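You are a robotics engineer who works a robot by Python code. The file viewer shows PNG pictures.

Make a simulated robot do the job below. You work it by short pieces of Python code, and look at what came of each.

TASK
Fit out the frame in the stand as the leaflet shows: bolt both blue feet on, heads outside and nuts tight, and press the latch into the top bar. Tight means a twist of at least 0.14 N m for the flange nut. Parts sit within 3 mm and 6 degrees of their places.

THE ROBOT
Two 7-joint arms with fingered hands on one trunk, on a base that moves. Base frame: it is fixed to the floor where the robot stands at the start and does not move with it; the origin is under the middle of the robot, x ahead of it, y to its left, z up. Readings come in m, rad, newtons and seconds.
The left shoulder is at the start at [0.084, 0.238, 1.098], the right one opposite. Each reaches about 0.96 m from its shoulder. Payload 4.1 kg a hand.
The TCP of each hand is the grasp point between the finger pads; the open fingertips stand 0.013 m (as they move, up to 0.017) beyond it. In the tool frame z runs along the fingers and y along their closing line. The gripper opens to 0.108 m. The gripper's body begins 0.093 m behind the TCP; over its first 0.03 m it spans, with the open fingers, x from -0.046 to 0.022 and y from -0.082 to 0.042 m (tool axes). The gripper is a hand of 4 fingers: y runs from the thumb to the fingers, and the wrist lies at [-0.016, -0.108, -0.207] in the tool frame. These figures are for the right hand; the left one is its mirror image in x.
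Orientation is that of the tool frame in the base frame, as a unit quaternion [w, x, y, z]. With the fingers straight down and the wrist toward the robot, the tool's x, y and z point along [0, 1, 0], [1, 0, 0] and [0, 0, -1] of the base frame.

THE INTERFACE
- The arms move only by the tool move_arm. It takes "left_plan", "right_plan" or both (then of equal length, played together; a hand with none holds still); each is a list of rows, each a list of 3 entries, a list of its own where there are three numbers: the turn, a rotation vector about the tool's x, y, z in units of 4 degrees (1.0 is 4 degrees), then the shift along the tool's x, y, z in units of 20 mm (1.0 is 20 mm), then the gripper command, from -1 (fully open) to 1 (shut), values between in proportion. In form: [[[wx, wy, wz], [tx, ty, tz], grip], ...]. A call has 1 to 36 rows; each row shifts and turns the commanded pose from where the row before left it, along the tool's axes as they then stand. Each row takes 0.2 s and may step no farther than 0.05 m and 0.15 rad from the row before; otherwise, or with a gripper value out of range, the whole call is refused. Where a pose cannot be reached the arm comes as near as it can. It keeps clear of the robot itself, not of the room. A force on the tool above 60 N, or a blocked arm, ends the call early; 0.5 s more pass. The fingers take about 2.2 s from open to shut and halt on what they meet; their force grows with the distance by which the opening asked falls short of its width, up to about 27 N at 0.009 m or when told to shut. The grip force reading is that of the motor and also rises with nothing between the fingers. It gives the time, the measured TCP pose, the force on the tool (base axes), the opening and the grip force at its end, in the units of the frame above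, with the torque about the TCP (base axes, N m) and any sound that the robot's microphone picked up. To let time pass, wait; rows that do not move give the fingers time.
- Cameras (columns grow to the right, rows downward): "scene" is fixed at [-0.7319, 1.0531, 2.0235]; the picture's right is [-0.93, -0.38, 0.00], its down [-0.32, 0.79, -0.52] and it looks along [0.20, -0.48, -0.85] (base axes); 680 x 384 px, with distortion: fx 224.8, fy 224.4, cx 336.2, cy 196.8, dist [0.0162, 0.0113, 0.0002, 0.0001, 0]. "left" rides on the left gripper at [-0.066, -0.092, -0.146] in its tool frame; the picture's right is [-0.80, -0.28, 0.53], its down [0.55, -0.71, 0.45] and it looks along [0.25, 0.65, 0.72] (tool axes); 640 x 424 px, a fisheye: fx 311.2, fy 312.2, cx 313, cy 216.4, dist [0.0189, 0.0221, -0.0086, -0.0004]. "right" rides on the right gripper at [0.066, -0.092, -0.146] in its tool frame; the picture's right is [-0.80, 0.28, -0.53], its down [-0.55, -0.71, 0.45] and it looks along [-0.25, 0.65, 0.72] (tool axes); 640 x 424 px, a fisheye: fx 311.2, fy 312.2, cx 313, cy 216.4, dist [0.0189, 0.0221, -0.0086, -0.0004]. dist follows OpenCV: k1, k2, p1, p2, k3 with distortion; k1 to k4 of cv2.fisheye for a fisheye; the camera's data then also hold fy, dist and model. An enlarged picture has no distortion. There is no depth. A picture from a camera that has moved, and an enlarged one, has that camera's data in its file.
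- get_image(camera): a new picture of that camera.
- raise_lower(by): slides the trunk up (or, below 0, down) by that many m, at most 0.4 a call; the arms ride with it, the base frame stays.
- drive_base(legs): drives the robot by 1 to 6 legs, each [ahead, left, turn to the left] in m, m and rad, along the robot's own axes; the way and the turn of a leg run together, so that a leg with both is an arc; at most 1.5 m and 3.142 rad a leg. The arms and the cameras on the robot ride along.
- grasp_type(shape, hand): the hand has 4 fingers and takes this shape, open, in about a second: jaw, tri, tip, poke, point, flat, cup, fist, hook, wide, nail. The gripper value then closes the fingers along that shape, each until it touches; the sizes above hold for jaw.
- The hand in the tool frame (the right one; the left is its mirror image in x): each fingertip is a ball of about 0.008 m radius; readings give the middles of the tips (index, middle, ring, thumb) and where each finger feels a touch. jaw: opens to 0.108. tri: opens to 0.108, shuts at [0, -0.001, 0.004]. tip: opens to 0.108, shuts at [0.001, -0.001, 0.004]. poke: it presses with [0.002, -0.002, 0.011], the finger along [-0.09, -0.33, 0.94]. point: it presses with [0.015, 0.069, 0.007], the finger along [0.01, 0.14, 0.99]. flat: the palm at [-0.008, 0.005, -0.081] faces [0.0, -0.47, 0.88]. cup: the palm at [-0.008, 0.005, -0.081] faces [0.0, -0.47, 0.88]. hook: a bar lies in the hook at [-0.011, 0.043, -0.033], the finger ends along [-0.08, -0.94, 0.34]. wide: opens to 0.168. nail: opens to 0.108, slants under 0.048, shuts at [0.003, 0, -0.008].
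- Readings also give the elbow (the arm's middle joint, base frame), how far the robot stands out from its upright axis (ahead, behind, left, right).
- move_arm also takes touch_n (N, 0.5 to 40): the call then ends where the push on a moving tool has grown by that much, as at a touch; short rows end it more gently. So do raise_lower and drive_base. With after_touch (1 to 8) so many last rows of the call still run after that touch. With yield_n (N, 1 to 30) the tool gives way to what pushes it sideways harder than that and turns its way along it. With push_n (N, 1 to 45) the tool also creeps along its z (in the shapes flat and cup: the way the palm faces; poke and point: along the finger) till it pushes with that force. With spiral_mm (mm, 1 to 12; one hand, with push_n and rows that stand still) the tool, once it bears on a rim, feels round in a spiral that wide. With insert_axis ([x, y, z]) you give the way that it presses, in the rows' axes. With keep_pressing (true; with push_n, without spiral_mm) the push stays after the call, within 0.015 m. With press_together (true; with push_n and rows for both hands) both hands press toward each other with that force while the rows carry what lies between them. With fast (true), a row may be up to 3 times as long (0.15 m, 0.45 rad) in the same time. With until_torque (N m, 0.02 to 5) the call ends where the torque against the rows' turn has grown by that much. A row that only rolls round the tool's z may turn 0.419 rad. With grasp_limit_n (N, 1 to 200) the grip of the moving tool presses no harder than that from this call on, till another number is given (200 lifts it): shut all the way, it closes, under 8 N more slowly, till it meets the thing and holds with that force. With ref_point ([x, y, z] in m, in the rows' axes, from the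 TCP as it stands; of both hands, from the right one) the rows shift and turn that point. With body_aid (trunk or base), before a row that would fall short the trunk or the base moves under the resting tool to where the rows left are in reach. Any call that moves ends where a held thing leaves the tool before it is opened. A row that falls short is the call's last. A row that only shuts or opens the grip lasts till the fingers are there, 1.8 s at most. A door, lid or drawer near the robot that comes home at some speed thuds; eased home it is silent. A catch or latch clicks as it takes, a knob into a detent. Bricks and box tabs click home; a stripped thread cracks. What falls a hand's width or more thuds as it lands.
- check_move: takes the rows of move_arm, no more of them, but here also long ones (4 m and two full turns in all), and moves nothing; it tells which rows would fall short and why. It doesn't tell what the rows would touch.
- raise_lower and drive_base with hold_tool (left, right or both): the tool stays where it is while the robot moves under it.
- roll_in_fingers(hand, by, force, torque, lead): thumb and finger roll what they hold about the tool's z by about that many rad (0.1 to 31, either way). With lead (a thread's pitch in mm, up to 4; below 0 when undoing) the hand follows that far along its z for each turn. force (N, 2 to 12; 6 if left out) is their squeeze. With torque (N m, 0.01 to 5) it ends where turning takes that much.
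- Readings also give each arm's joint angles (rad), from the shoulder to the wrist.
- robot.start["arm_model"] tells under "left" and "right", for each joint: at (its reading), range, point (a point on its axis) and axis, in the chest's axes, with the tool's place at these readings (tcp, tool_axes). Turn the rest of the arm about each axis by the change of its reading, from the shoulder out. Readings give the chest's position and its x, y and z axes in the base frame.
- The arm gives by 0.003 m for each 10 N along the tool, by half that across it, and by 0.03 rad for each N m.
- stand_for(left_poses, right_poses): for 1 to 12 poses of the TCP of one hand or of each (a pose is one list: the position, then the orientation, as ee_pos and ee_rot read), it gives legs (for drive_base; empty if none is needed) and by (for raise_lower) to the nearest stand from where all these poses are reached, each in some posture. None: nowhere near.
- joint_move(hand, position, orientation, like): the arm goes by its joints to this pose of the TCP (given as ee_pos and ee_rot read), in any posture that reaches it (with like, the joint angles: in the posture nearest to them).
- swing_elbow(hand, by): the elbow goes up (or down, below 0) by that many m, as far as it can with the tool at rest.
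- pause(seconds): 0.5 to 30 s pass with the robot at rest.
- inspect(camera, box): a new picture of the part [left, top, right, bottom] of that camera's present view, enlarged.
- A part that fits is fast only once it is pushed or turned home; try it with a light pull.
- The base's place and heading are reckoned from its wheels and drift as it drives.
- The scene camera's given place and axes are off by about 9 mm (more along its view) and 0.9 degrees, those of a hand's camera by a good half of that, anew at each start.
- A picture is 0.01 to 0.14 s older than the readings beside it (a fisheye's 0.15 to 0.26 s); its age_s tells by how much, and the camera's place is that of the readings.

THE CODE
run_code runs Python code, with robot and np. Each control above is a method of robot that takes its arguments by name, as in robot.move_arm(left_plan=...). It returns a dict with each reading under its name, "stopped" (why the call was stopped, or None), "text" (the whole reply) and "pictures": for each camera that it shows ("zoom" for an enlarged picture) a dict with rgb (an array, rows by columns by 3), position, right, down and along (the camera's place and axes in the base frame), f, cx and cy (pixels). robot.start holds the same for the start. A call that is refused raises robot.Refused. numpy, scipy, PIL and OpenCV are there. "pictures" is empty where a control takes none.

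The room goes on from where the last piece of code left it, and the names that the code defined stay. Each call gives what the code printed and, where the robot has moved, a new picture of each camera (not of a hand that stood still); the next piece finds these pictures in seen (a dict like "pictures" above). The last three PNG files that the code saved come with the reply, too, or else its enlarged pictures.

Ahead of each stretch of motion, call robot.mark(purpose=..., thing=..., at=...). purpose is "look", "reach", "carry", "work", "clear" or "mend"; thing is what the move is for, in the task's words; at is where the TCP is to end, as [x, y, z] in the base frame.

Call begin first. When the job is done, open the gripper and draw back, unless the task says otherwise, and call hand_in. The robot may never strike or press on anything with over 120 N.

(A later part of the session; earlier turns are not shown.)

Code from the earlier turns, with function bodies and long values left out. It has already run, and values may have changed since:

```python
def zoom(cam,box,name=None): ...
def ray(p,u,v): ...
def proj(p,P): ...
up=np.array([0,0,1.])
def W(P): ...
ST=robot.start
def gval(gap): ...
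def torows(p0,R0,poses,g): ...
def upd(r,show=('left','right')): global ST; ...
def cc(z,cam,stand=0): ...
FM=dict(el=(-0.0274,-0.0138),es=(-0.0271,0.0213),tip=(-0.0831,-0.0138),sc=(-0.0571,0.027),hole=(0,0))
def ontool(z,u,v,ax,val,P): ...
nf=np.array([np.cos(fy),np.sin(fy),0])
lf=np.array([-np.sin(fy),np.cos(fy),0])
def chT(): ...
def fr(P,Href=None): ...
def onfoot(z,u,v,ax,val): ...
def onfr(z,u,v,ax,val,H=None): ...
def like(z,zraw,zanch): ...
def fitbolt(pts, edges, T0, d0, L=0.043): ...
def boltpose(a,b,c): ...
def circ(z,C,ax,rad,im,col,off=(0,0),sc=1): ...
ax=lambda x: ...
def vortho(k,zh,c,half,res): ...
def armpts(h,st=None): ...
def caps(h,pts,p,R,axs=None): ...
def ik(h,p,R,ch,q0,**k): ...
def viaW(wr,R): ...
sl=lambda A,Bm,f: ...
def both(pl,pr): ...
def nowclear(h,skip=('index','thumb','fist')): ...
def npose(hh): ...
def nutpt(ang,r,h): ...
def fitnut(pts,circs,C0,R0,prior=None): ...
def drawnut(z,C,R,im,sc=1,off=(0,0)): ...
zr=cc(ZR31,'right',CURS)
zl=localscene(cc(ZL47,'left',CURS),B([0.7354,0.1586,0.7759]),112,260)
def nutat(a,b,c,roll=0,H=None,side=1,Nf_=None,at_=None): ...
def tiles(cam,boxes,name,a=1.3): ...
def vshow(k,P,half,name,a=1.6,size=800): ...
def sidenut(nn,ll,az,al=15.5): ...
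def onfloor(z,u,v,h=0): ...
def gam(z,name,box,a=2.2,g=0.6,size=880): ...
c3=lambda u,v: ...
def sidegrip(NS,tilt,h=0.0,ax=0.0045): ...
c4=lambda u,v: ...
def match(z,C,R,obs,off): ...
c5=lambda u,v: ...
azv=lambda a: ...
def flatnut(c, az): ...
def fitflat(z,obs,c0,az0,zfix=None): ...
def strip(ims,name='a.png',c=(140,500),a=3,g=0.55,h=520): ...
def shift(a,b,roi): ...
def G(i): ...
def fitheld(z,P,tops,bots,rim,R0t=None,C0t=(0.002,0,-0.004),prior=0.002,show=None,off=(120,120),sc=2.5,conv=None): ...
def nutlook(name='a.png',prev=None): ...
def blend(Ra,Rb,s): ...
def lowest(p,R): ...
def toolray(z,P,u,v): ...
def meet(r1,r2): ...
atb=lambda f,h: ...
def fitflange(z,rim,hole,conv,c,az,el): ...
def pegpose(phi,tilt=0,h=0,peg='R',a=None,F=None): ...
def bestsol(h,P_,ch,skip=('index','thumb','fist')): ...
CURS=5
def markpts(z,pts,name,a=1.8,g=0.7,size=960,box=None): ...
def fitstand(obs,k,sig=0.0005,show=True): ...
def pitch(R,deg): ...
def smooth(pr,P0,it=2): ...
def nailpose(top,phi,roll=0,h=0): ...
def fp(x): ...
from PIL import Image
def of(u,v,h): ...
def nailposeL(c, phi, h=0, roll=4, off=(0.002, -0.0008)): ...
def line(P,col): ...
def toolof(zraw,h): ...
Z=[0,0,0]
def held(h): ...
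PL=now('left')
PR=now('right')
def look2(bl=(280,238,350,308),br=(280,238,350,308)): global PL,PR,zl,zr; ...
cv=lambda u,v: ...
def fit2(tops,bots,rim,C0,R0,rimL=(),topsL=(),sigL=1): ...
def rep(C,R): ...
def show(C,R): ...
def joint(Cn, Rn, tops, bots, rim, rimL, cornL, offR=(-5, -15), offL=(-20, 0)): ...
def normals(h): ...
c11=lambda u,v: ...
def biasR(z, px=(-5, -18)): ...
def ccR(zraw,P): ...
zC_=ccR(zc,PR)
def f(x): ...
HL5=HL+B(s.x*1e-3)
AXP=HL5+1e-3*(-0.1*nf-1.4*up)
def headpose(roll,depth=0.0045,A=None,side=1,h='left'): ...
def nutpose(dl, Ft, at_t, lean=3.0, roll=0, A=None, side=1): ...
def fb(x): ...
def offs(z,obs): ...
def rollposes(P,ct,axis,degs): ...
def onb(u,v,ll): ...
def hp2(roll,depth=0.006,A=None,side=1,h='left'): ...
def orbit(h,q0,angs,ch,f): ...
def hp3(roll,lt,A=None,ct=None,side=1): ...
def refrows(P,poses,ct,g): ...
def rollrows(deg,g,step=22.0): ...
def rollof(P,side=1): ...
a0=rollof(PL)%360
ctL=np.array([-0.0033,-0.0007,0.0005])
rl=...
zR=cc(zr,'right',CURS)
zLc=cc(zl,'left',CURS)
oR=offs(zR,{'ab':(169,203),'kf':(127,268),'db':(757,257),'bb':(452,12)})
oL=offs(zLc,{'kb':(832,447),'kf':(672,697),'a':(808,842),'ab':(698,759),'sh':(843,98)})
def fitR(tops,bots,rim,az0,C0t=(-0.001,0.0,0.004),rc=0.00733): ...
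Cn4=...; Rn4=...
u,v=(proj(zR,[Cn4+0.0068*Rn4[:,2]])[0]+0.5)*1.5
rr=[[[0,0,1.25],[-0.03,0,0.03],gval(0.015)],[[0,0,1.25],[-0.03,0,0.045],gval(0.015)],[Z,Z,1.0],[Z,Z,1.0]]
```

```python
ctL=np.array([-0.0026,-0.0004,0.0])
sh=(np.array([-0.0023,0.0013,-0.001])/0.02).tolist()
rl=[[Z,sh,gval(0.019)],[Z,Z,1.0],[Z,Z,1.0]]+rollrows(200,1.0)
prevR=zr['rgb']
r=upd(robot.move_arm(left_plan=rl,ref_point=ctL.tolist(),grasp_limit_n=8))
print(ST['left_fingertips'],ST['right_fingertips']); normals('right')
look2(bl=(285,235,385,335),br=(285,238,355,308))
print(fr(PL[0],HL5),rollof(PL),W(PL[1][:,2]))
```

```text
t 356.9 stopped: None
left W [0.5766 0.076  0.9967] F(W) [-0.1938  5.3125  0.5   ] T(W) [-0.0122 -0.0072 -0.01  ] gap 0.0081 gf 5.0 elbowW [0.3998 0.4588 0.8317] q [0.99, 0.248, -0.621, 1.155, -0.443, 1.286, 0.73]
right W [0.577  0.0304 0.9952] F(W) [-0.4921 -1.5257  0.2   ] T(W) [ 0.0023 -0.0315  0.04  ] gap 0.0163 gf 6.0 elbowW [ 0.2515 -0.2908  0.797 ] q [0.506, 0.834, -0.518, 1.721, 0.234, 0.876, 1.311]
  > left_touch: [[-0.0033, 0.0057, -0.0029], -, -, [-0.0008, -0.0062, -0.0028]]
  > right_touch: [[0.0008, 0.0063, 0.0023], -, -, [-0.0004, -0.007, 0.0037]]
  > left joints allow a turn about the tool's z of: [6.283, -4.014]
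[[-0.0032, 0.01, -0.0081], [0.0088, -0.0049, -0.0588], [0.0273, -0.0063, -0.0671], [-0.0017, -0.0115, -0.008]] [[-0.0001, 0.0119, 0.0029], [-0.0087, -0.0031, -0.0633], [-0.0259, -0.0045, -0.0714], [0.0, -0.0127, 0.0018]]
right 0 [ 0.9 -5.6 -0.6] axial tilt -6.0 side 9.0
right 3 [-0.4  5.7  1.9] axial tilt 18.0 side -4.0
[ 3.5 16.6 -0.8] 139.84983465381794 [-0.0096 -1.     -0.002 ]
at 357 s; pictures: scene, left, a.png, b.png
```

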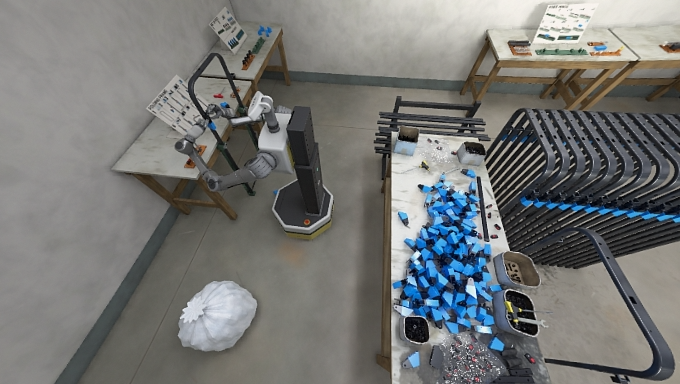

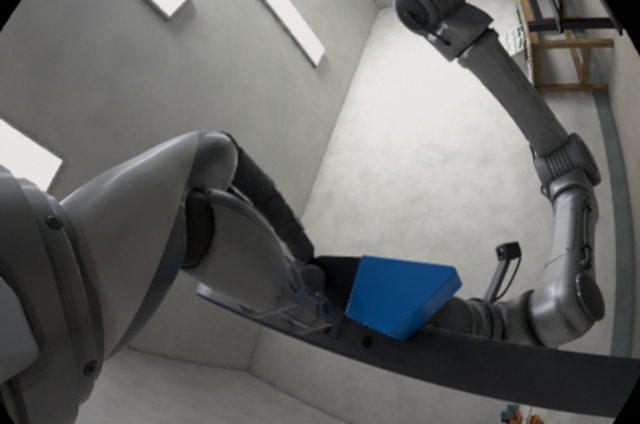

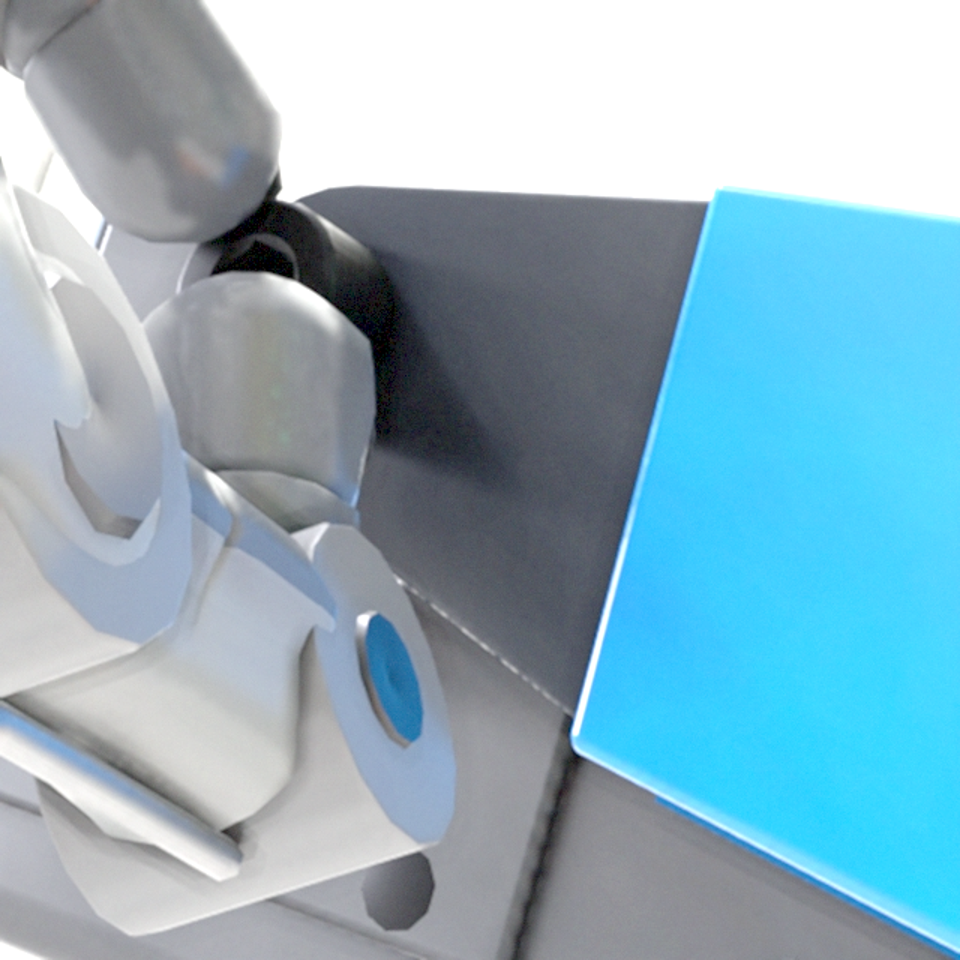

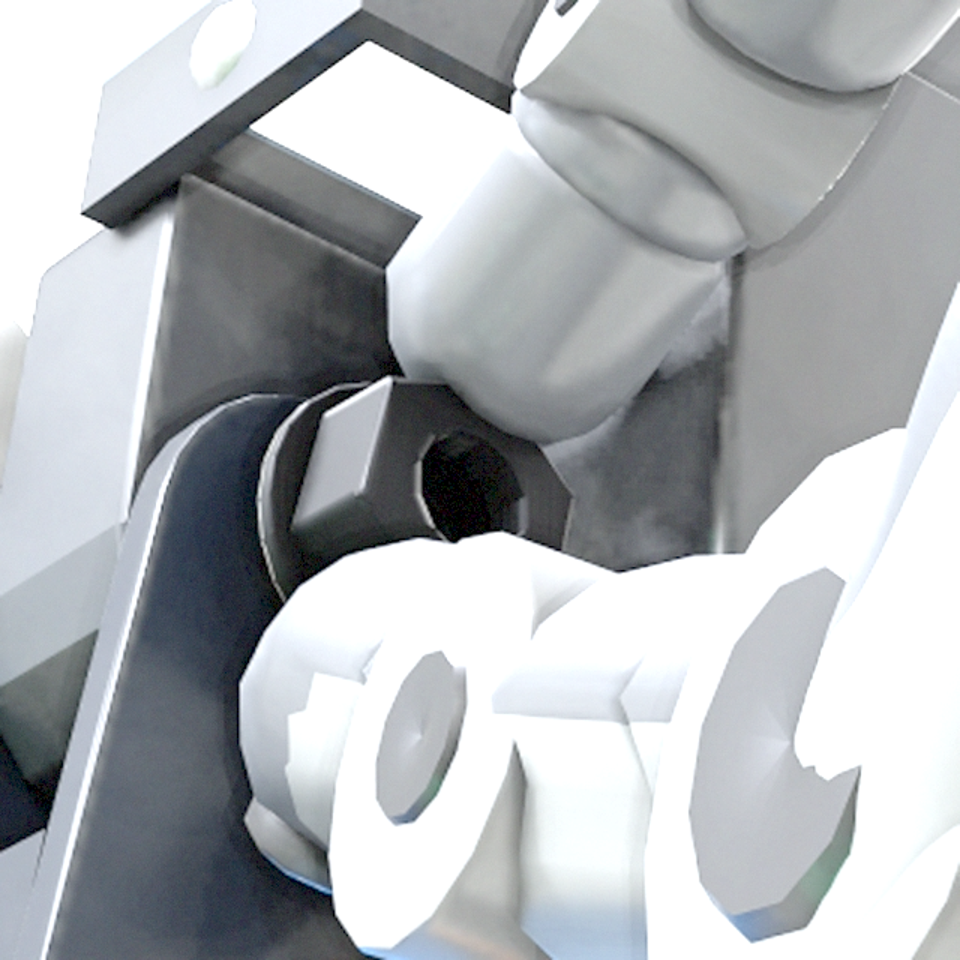

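```python
prevR=zr['rgb']
r=upd(robot.move_arm(left_plan=rollrows(190,1.0),ref_point=ctL.tolist()))
print(ST['left_fingertips'],ST['right_fingertips']); normals('right')
look2(bl=(285,235,385,335),br=(285,238,355,308))
print(fr(PL[0],HL5),rollof(PL),W(PL[1][:,2]))
def nutshift(a,b): print('bracket',shift(a,b,(40,100,130,200)),'rim',shift(a,b,(165,290,200,380)),'hex',shift(a,b,(235,245,330,340)))
nutshift(prevR,zr['rgb'])
strip([prevR,zr['rgb']],'b.png',c=(150,420),a=5,h=700)
```

```text
t 359.3 stopped: None
left W [0.5745 0.0753 0.9937] F(W) [-1.6777  4.3492  1.3   ] T(W) [0.039  0.0314 0.01  ] gap 0.0099 gf 5.1 elbowW [0.4054 0.592  0.9238] q [1.117, 0.656, -0.73, 1.888, -2.159, 0.812, -0.761]
right W [0.5772 0.0308 0.9955] F(W) [ 1.7176 -0.9538  1.2   ] T(W) [-0.0148 -0.0581  0.    ] gap 0.0163 gf 5.7 elbowW [ 0.253  -0.2906  0.7971] q [0.506, 0.834, -0.52, 1.717, 0.232, 0.878, 1.309]
  > left_touch: [[-0.0045, 0.0068, -0.0028], -, -, [-0.0019, -0.0062, -0.0037]]
  > right_touch: [[0.0016, 0.0062, 0.003], -, -, [0.0009, -0.0066, 0.0031]]
  > left joints allow a turn about the tool's z of: [3.316, -6.283]
[[-0.0035, 0.0109, -0.009], [0.0088, -0.0049, -0.0588], [0.0273, -0.0063, -0.0671], [-0.0022, -0.0106, -0.0099]] [[-0.0001, 0.0119, 0.0029], [-0.0087, -0.0031, -0.0633], [-0.0259, -0.0045, -0.0714], [0.0, -0.0127, 0.0018]]
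right 0 [ 1.7 -5.7  0.1] axial tilt 1.0 side 17.0
right 3 [0.9 6.1 1.3] axial tilt 12.0 side 8.0
[-0.4 14.7 -4.4] -30.25102585770797 [-0.0189 -0.9998 -0.0064]
bracket [7.55 2.39] rim [3.62 0.69] hex [2.69 1.51]
at 359 s; pictures: scene, left, a.png, b.png
```

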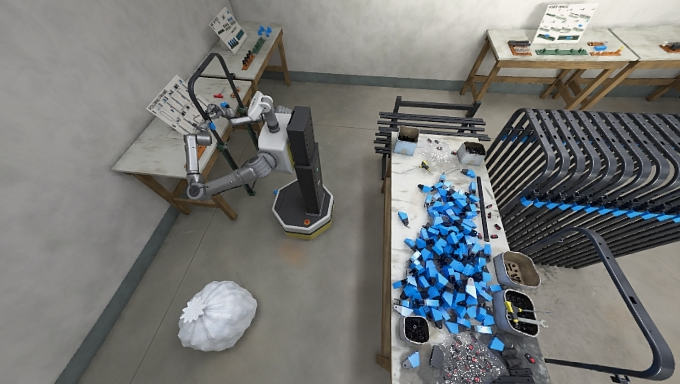

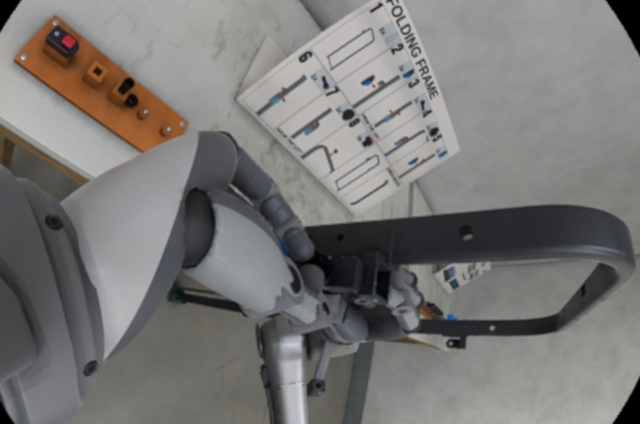

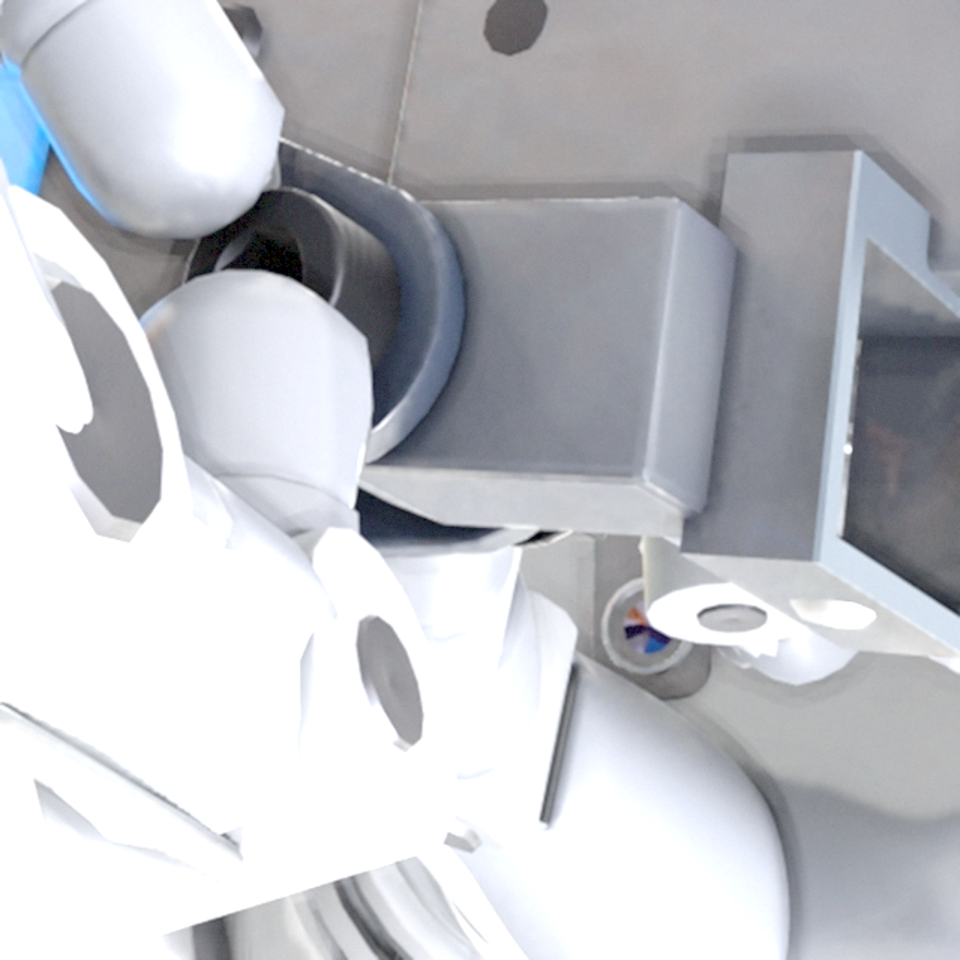

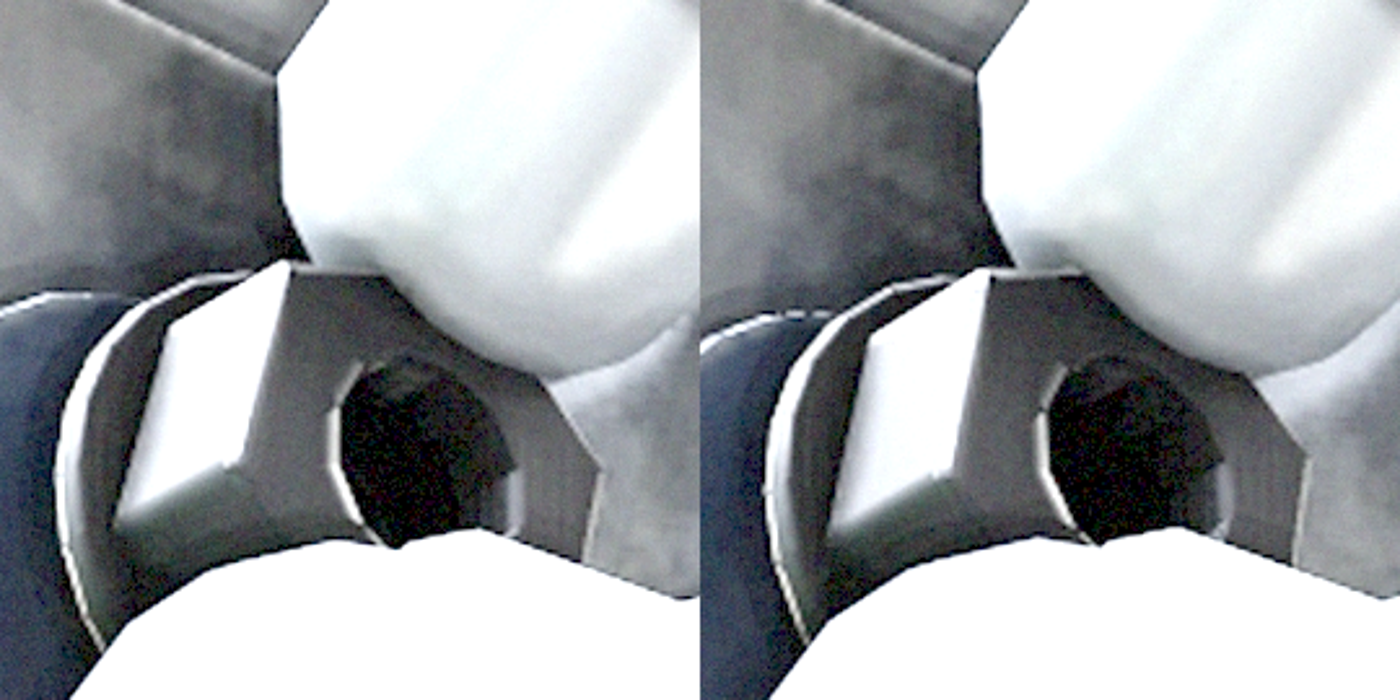

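```python
zR=cc(zr,'right',CURS); zLc=cc(zl,'left',CURS)
oR=offs(zR,{'ab':(92,217),'kf':(54,274),'bb':(373,12)}); oL=offs(zLc,{'kb':(678,198),'kf':(645,478),'c':(857,150),'a':(817,560)})
Ci=PR[0]+PR[1]@np.array([0.0,0.0,0.003]); x0=PR[1]@np.array([np.cos(0.55),np.sin(0.55),0]); Ri=np.stack([x0,np.cross(PR[1][:,2],x0),PR[1][:,2]],1)
Cb2,Rb2=joint(Ci,Ri,[(392,380),(371,499),(576,489)],[(300,534),(324,422)],[(263,508),(277,448),(312,401),(283,595)],[(515,545),(545,543),(568,533)],[],offR=oR,offL=oL)
print('flange rel hole',fr(Cb2+0.0068*Rb2[:,2],HL5),'axis',W(Rb2[:,2]))
print('head',[onfr(zLc,*cv(262-oL[0],275-oL[1]),1,ll,HL5) for ll in (19,19.6,20.2)])
```

```text
[[2.0, -9.0], [7.0, -14.0], [-3.0, -5.0]]
[[8.0, -11.0], [4.0, -3.0], [11.0, 2.0], [-2.0, 6.0]]
res [ 0.1  0.1 -0.1 -0.9  0.4 -0.1 -0.2  0.3 -0.3 -0.3  0.5 -0.8 -0.1 -0.2  0.4  1.2  0.1 -0.3  1.9 -0.1  0.  -0.1 -0.8] scale -0.016
flange rel hole [  1.2 -17.2   0.1] axis [-0.002   0.9999  0.01  ]
head [array([ 1.5785, 19.    , -1.2274]), array([ 1.3606, 19.6   , -0.7973]), array([ 1.1428, 20.2   , -0.3672])]
at 359 s; pictures: none, as the robot has not moved
```

```python
def stroke(h,back,fwd,ct,tq=0.12,lim=8,gap=0.02,sh=None,other=None):
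    rows=[[Z,Z,gval(gap)]]+rollrows(-back,gval(gap),23.5)
    if sh is not None: rows.append([Z,(np.array(sh)/0.02).tolist(),gval(gap)])
    rows+=[[Z,Z,1.0]]*2
    r=robot.move_arm(**{h+'_plan':rows},ref_point=list(ct),grasp_limit_n=lim); upd(r,show=())
    if r['stopped'] or not r.get(h+'_touch'): print('no grip'); upd(r); return r
    r=upd(robot.move_arm(**{h+'_plan':rollrows(fwd,1.0,23.5)},ref_point=list(ct),until_torque=tq)); return r
prevR=zr['rgb']
r=stroke('left',390,390,ctL.tolist())
print(ST['left_fingertips'],ST['right_fingertips']); normals('right')
look2(bl=(285,235,385,335),br=(285,238,355,308))
print(fr(PL[0],HL5),rollof(PL),W(PL[1][:,2])); nutshift(prevR,zr['rgb'])
```

```text
t 366.4 stopped: None
  > left_touch: [[-0.002, 0.0059, -0.0023], -, -, [-0.0009, -0.0042, -0.0031]]
  > right_touch: [[0.0011, 0.0064, 0.0044], -, -, [0.0003, -0.0075, 0.0033]]
  > left joints allow a turn about the tool's z of: [6.283, -0.524]
t 370.6 stopped: None
left W [0.5749 0.0762 0.9915] F(W) [-1.0868  6.2625 -1.1   ] T(W) [-0.0025 -0.0097  0.05  ] gap 0.0053 gf 5.0 elbowW [0.4064 0.5877 0.922 ] q [1.11, 0.649, -0.719, 1.894, -2.171, 0.82, -0.756]
right W [0.5772 0.0307 0.9954] F(W) [-0.4427 -1.3319  0.9   ] T(W) [ 0.0241 -0.0268  0.    ] gap 0.0121 gf 5.9 elbowW [ 0.2537 -0.2933  0.7966] q [0.506, 0.834, -0.52, 1.719, 0.234, 0.876, 1.311]
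  > left_touch: [[-0.0044, 0.0064, -0.0023], -, -, [-0.0014, -0.006, -0.0023]]
  > right_touch: [[0.0009, 0.006, 0.0044], -, -, [0.0011, -0.0068, 0.0033]]
  > left joints allow a turn about the tool's z of: [3.316, -6.283]
[[-0.0029, 0.0087, -0.0081], [0.0089, -0.0023, -0.0577], [0.0274, -0.0066, -0.0678], [-0.0023, -0.0124, -0.0088]] [[0.0009, 0.0122, 0.004], [-0.0095, -0.0015, -0.0636], [-0.0259, -0.0045, -0.0714], [-0.0005, -0.0129, 0.0037]]
right 0 [ 0.  -6.2  0.4] axial tilt 4.0 side 0.0
right 3 [ 1.6  6.1 -0.4] axial tilt -4.0 side 15.0
[-1.5 16.7 -4.3] -30.117864202781725 [-0.0111 -0.9999 -0.0024]
bracket [-1.11 -0.92] rim None hex [-11.34   4.86]
at 371 s; pictures: scene, right, left, a.png, b.png
```

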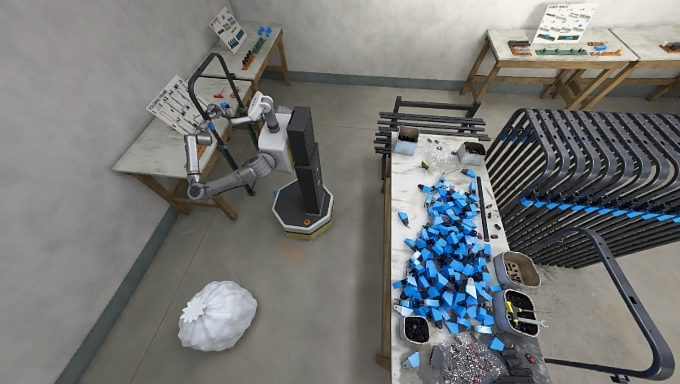

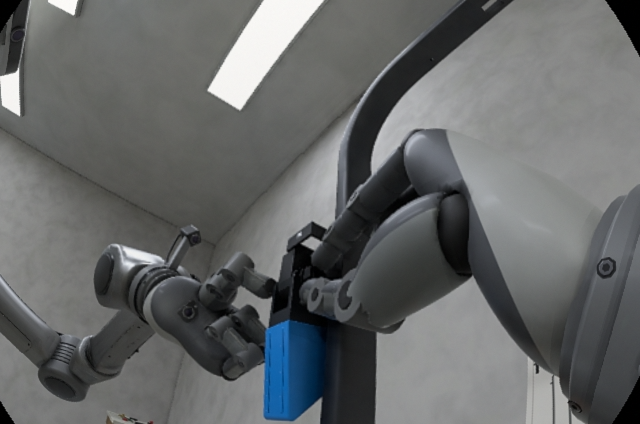

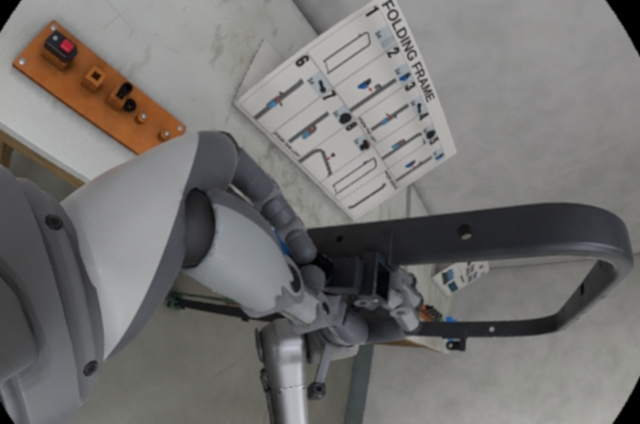

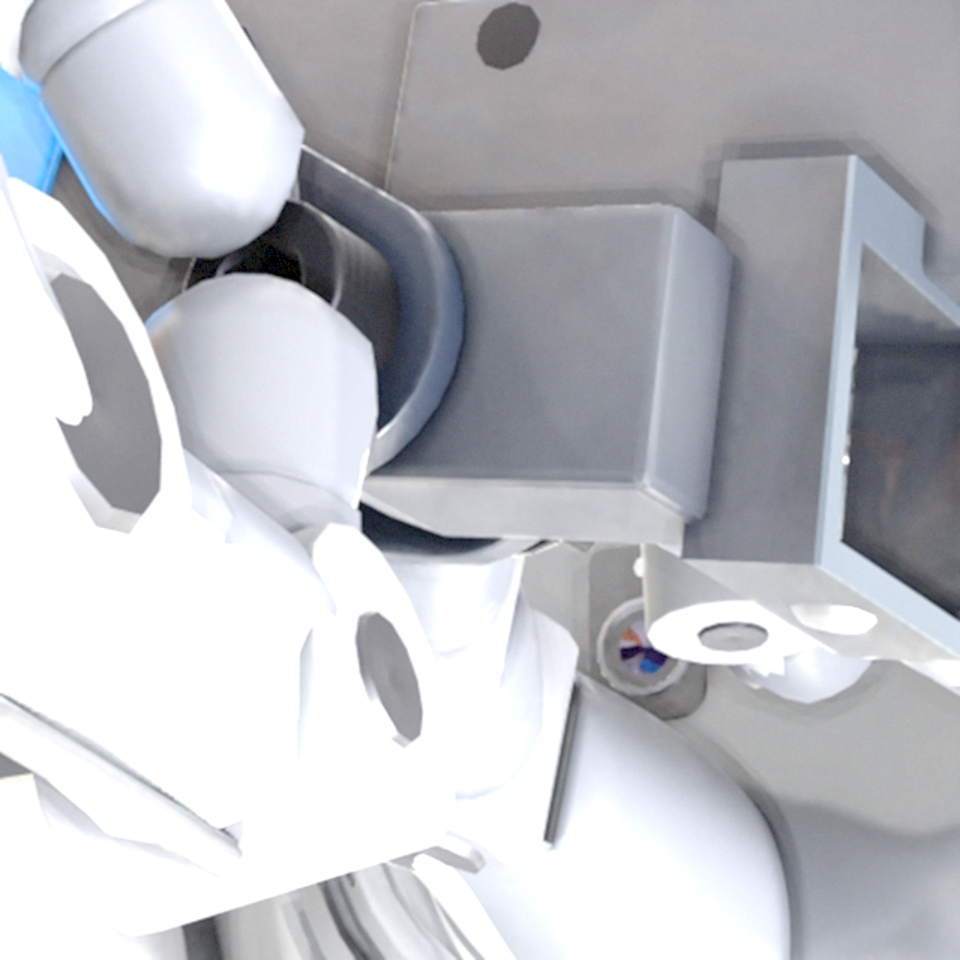

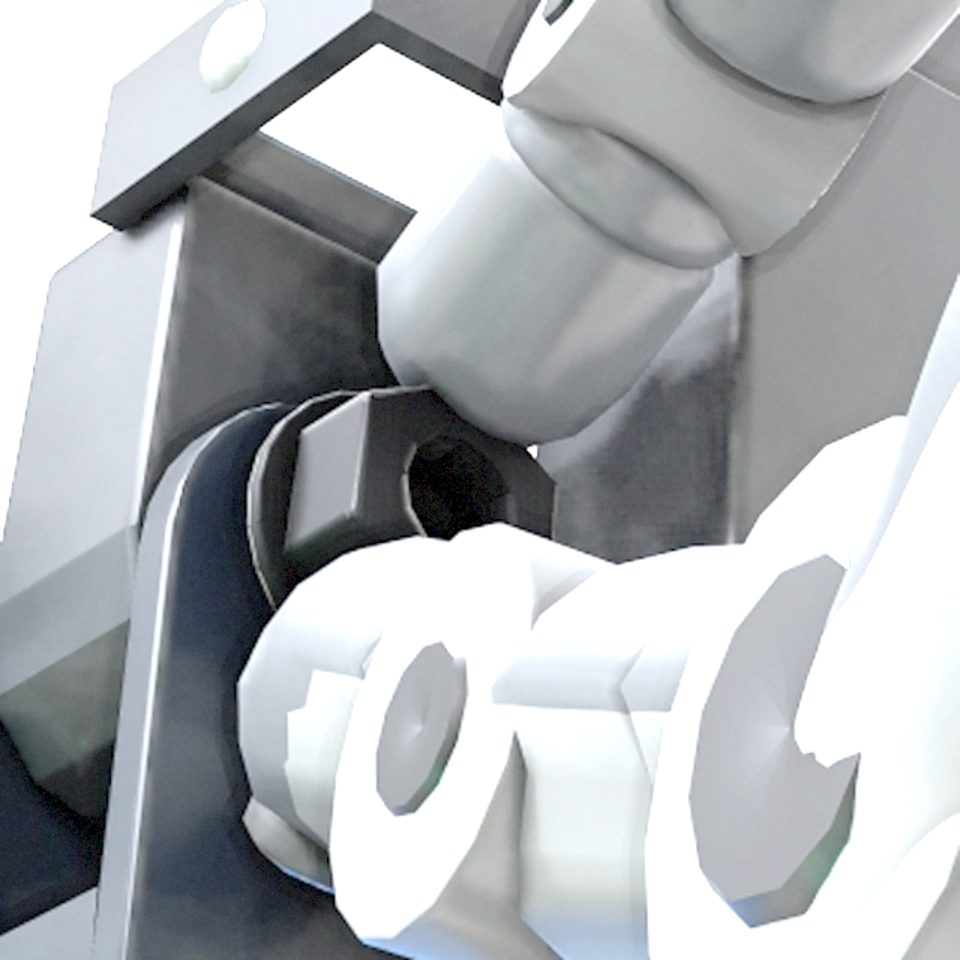

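```python
print(FM if 'FM' in globals() else None)
zq=zoom('left',[290,40,460,210]); Image.fromarray(zq['rgb']).resize((1280,1280),Image.BICUBIC).rotate(-62,Image.BICUBIC).save('a.png')
zf=zoom('right',[225,280,365,420]); gam(zf,'b.png',[0,0,640,640],a=2.0,g=0.6,size=960)
```

```text
{'el': (-0.0274, -0.0138), 'es': (-0.0271, 0.0213), 'tip': (-0.0831, -0.0138), 'sc': (-0.0571, 0.027), 'hole': (0, 0)}
at 371 s; pictures: a.png, b.png
```

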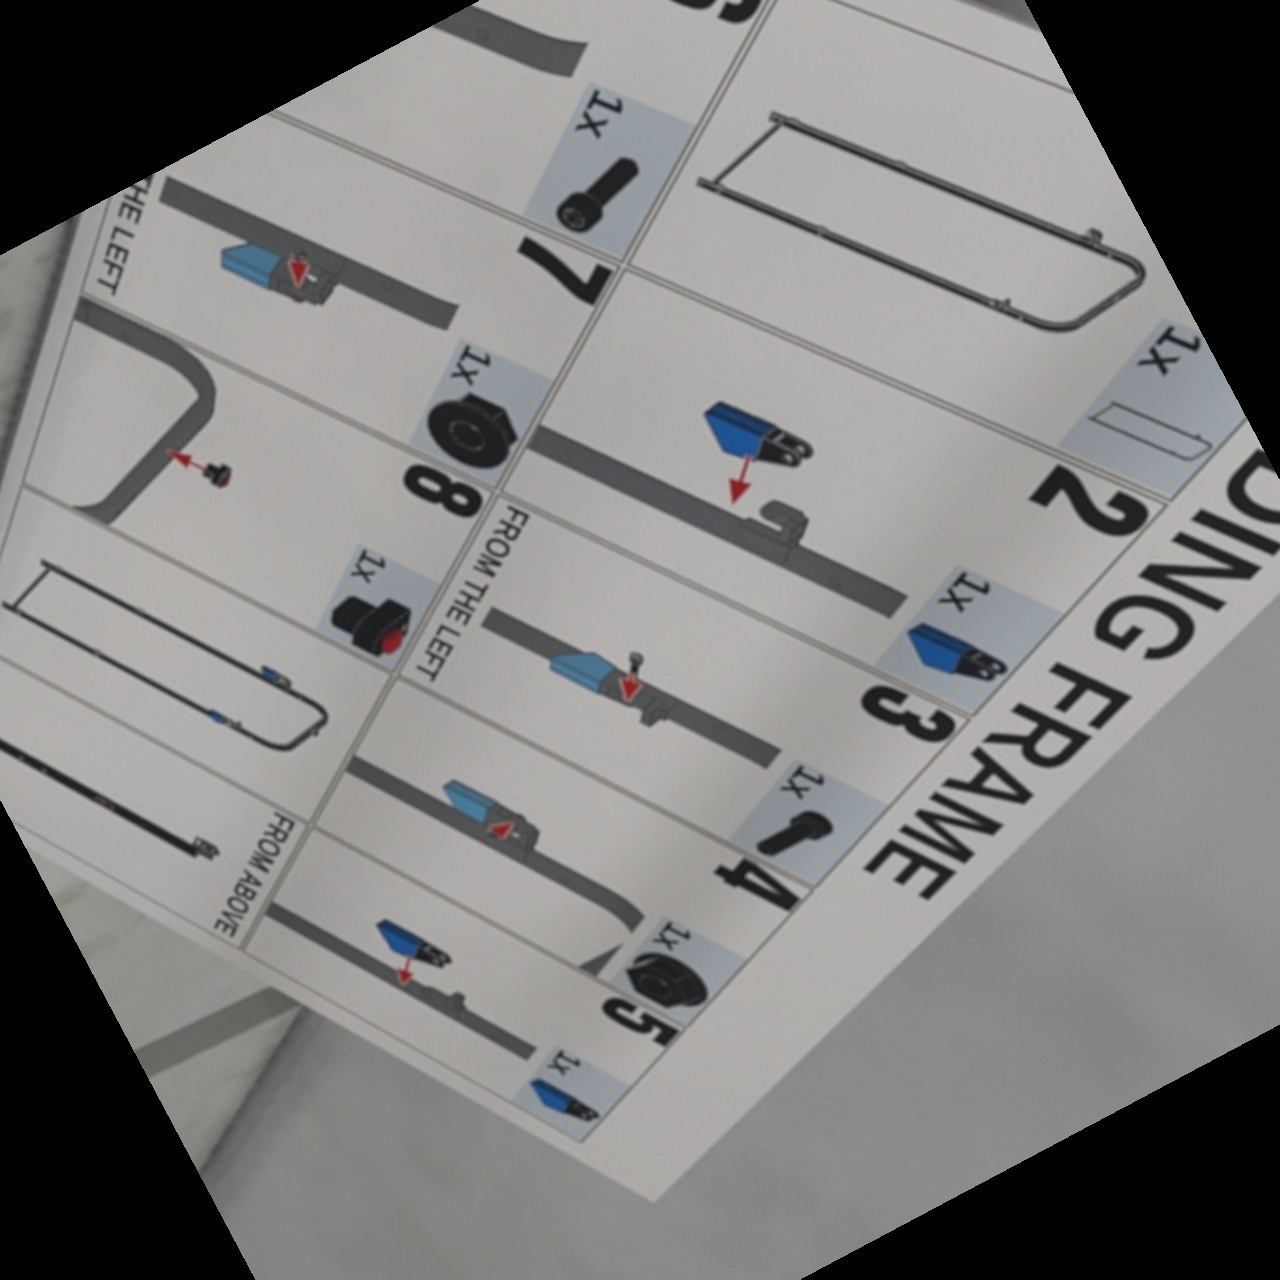

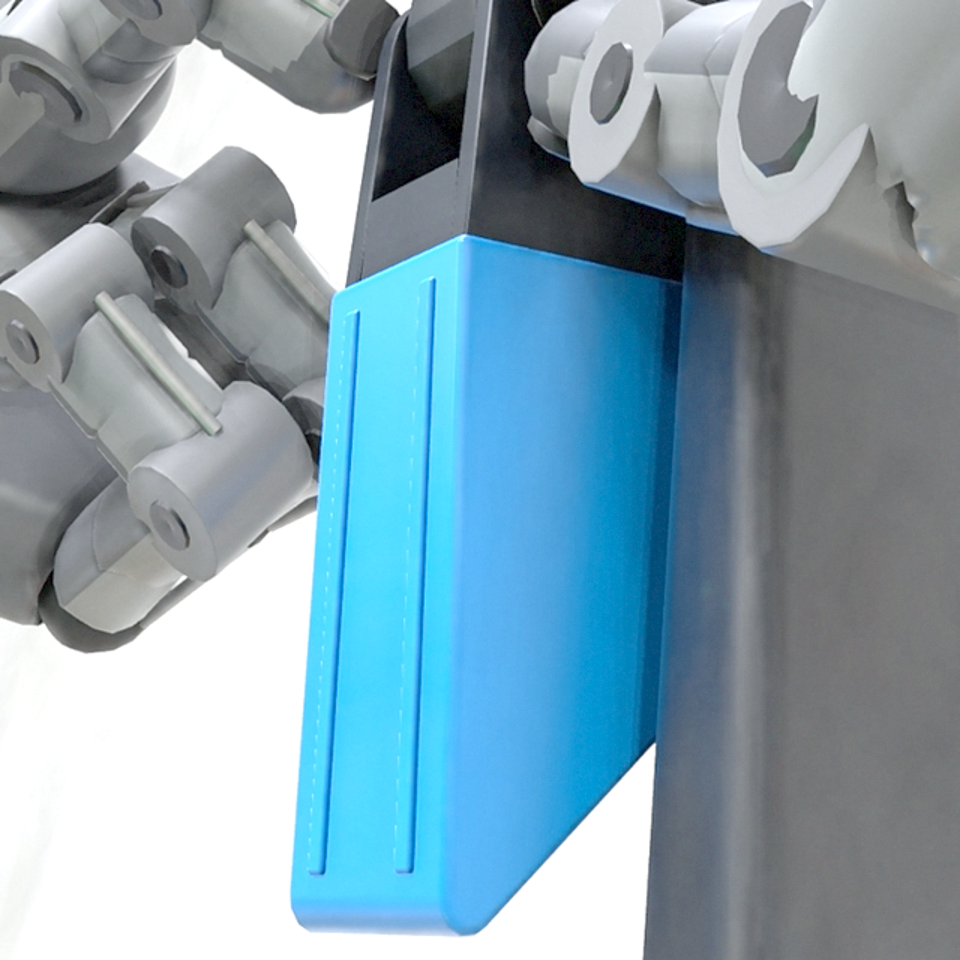

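```python
zF=cc(zf,'right',CURS)
def swingof(z,p1,p2,ll=-13.5,H=None,conv=None):
    conv=conv or cv; H=HL5 if H is None else H
    a=onfr(z,*conv(*p1),1,ll,H); b=onfr(z,*conv(*p2),1,ll,H); print(a.round(1),b.round(1)); return np.degrees(np.arctan2(b[0]-a[0],a[2]-b[2]))
print('inner front edge',swingof(zF,(464,240),(446,900)))
print('outer front edge',swingof(zF,(333,295),(291,905),13.5))
print('leg edge',swingof(zF,(684,290),(644,955),-14.5))
```

```text
[ -9.4 -13.5 -30.3] [ -2.  -13.5 -83.5]
inner front edge 7.941170592313215
[ -9.2  13.5 -29.8] [ -1.6  13.5 -83.9]
outer front edge 8.02330265113534
[ 18.3 -14.5 -27.6] [ 18.3 -14.5 -85.1]
leg edge -0.04537389121886761
at 371 s; pictures: none, as the robot has not moved
```

```python
print('free hanging',swingof(zC_,(204,775),(75,1090),conv=c11))
prevR=zr['rgb']
r=upd(robot.move_arm(right_plan=torows(*PR,[(PR[0]+0.0012*lf,PR[1])],1.0)),show=('right',))
r=stroke('left',390,390,ctL.tolist(),sh=(0,0,-0.0005))
print(ST['left_fingertips'],ST['right_fingertips']); normals('right')
look2(bl=(285,235,385,335),br=(285,238,355,308))
print(fr(PL[0],HL5),rollof(PL),W(PL[1][:,2])); nutshift(prevR,zr['rgb'])
```

```text
[-14.8 -13.5 -28.6] [-17.8 -13.5 -53.3]
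free hanging -6.998243643222214
t 371.1 stopped: None
right W [0.577  0.033  0.9946] F(W) [-0.5453 -2.5441  0.2   ] T(W) [ 0.0581 -0.0148 -0.02  ] gap 0.0143 gf 6.4 elbowW [ 0.2521 -0.2881  0.7965] q [0.51, 0.833, -0.52, 1.717, 0.234, 0.876, 1.311]
  > left_touch: [[-0.0042, 0.0052, -0.0026], -, -, [-0.0013, -0.0061, -0.0025]]
  > right_touch: [[0.0013, 0.0069, 0.0038], -, -, [0.0008, -0.0076, 0.0043]]
  > right joints allow a turn about the tool's z of: [4.014, -5.411]
t 377.8 stopped: stopped in row 21 (right hand): the held thing left the tool; the commanded pose is now the measured one
  > left_touch: [[-0.0017, 0.0076, -0.0072], -, -, [-0.0036, -0.007, -0.0074]]
  > left joints allow a turn about the tool's z of: [6.283, -0.524]
  > stopped in row 21 (right hand): the held thing left the tool; the commanded pose is now the measured one
no grip
t 377.8 stopped: stopped in row 21 (right hand): the held thing left the tool; the commanded pose is now the measured one
left W [0.5728 0.0743 0.9941] F(W) [-0.3838  0.9234  0.    ] T(W) [0.0437 0.0095 0.03  ] gap 0.0077 gf 8.1 elbowW [0.4082 0.525  0.8575] q [1.012, 0.429, -0.588, 2.115, 1.04, -1.299, 2.808]
right W [0.5785 0.0307 0.9939] F(W) [-1.102 -2.299 -0.5  ] T(W) [-0.0146 -0.0169  0.02  ] gap 0.0059 gf 6.1 elbowW [ 0.2529 -0.2926  0.798 ] q [0.508, 0.834, -0.522, 1.717, 0.232, 0.878, 1.311]
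  > left_touch: [[-0.0017, 0.0076, -0.0072], -, -, [-0.0036, -0.007, -0.0074]]
  > left joints allow a turn about the tool's z of: [6.283, -0.524]
  > stopped in row 21 (right hand): the held thing left the tool; the commanded pose is now the measured one
[[-0.0028, 0.0114, -0.0072], [0.0087, -0.004, -0.0553], [0.027, -0.007, -0.0625], [-0.0023, -0.0121, -0.0086]] [[0.0016, 0.0057, 0.0028], [-0.0092, -0.0031, -0.0635], [-0.0259, -0.0045, -0.0714], [0.0006, -0.0062, 0.002]]
[-3.  14.4 -2.5] -60.19517185690733 [-0.013  -0.9999 -0.0002]
bracket [-10.01  -4.63] rim [ 34.49 -67.13] hex None
at 378 s; pictures: scene, right, left, a.png, b.png
```

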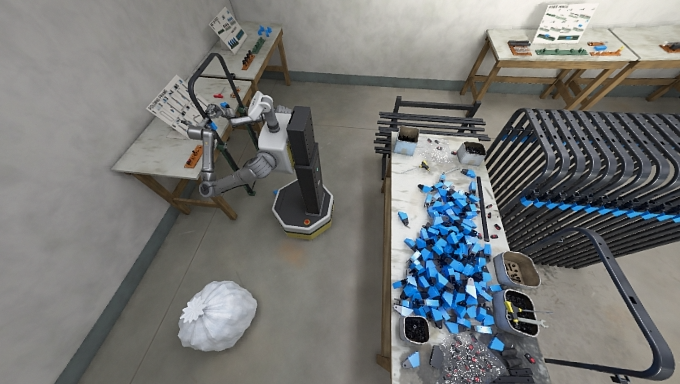

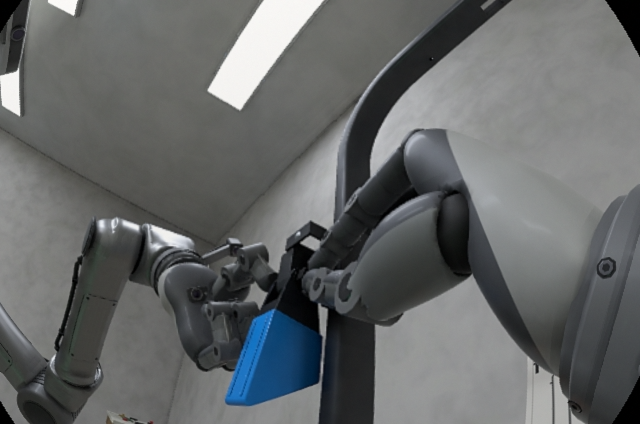

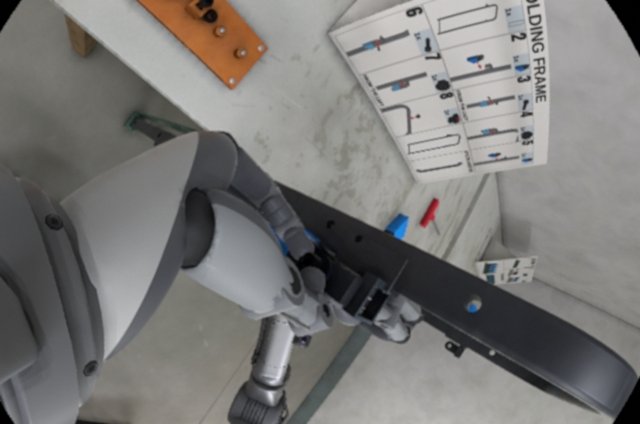

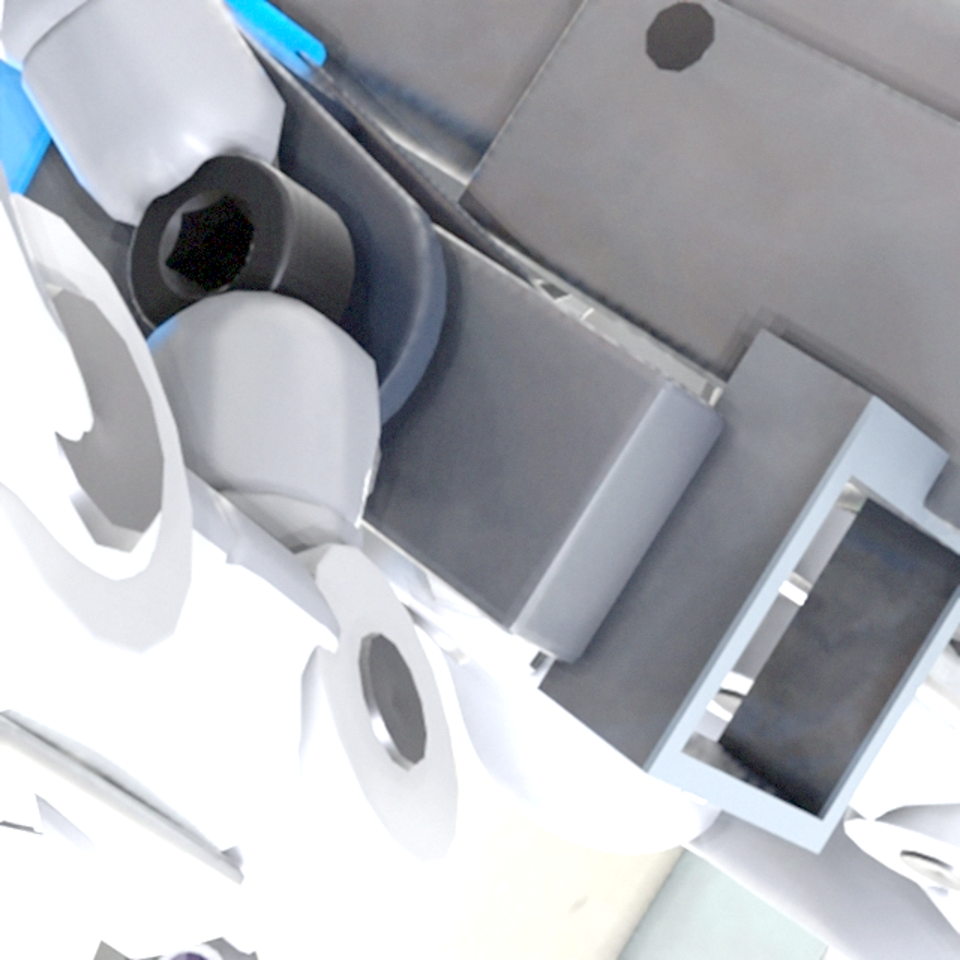

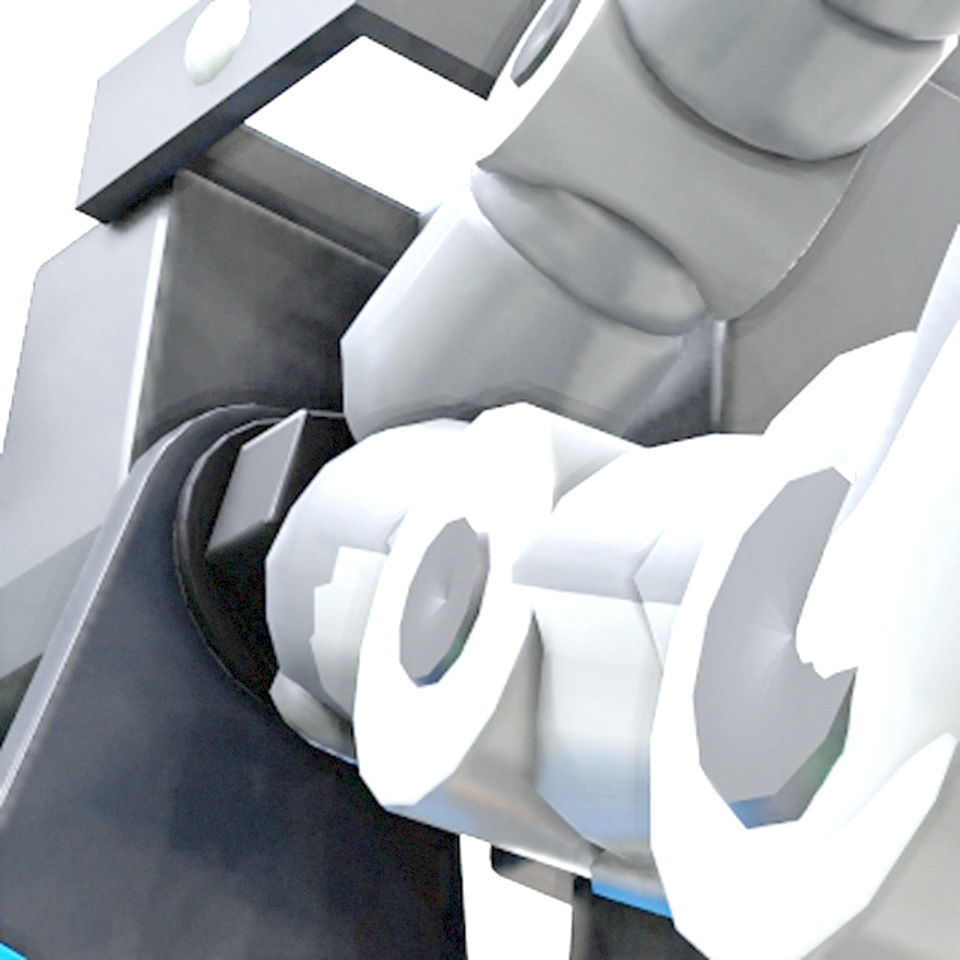

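```python
prevR=zr['rgb']
r=upd(robot.move_arm(right_plan=torows(*PR,[(PR[0]+d*1e-3*lf-0.0012*nf*min(1,d/1.5)-0.0008*up*min(1,d/1.5),PR[1]) for d in (1,2,3,4,5,6)],1.0),touch_n=5))
print(ST['left_fingertips'],ST['right_fingertips']); normals('right')
look2(bl=(285,235,385,335),br=(280,243,350,313))
```

```text
t 379.0 stopped: stopped in row 4 (right hand): the force on the tool changed by as much as was asked; the commanded pose now lies on the row's line, as far along as the tool got
left W [0.5726 0.0747 0.994 ] F(W) [0.4218 2.0596 0.2   ] T(W) [ 0.0266 -0.0171  0.    ] gap 0.0078 gf 7.8 elbowW [0.4061 0.5264 0.8561] q [1.011, 0.431, -0.588, 2.117, 1.04, -1.299, 2.808]
right W [0.5762 0.0295 0.9945] F(W) [ 1.0279 -3.2547  0.4   ] T(W) [0.   0.   0.01] gap 0.0002 gf 6.0 elbowW [ 0.2544 -0.2914  0.796 ] q [0.503, 0.836, -0.52, 1.721, 0.232, 0.878, 1.309]
  > left_touch: [[-0.0016, 0.0071, -0.0074], -, -, [-0.0029, -0.0065, -0.0059]]
  > right joints allow a turn about the tool's z of: [4.014, -5.411]
  > stopped in row 4 (right hand): the force on the tool changed by as much as was asked; the commanded pose now lies on the row's line, as far along as the tool got
[[-0.0028, 0.0114, -0.0072], [0.0093, -0.0034, -0.0626], [0.0275, -0.0053, -0.0709], [-0.0024, -0.0115, -0.0092]] [[0.0019, 0.0052, 0.0049], [-0.0088, -0.0047, -0.0562], [-0.0276, -0.007, -0.0641], [0.0011, -0.0054, 0.0032]]
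at 379 s; pictures: scene, right, a.png, b.png
```

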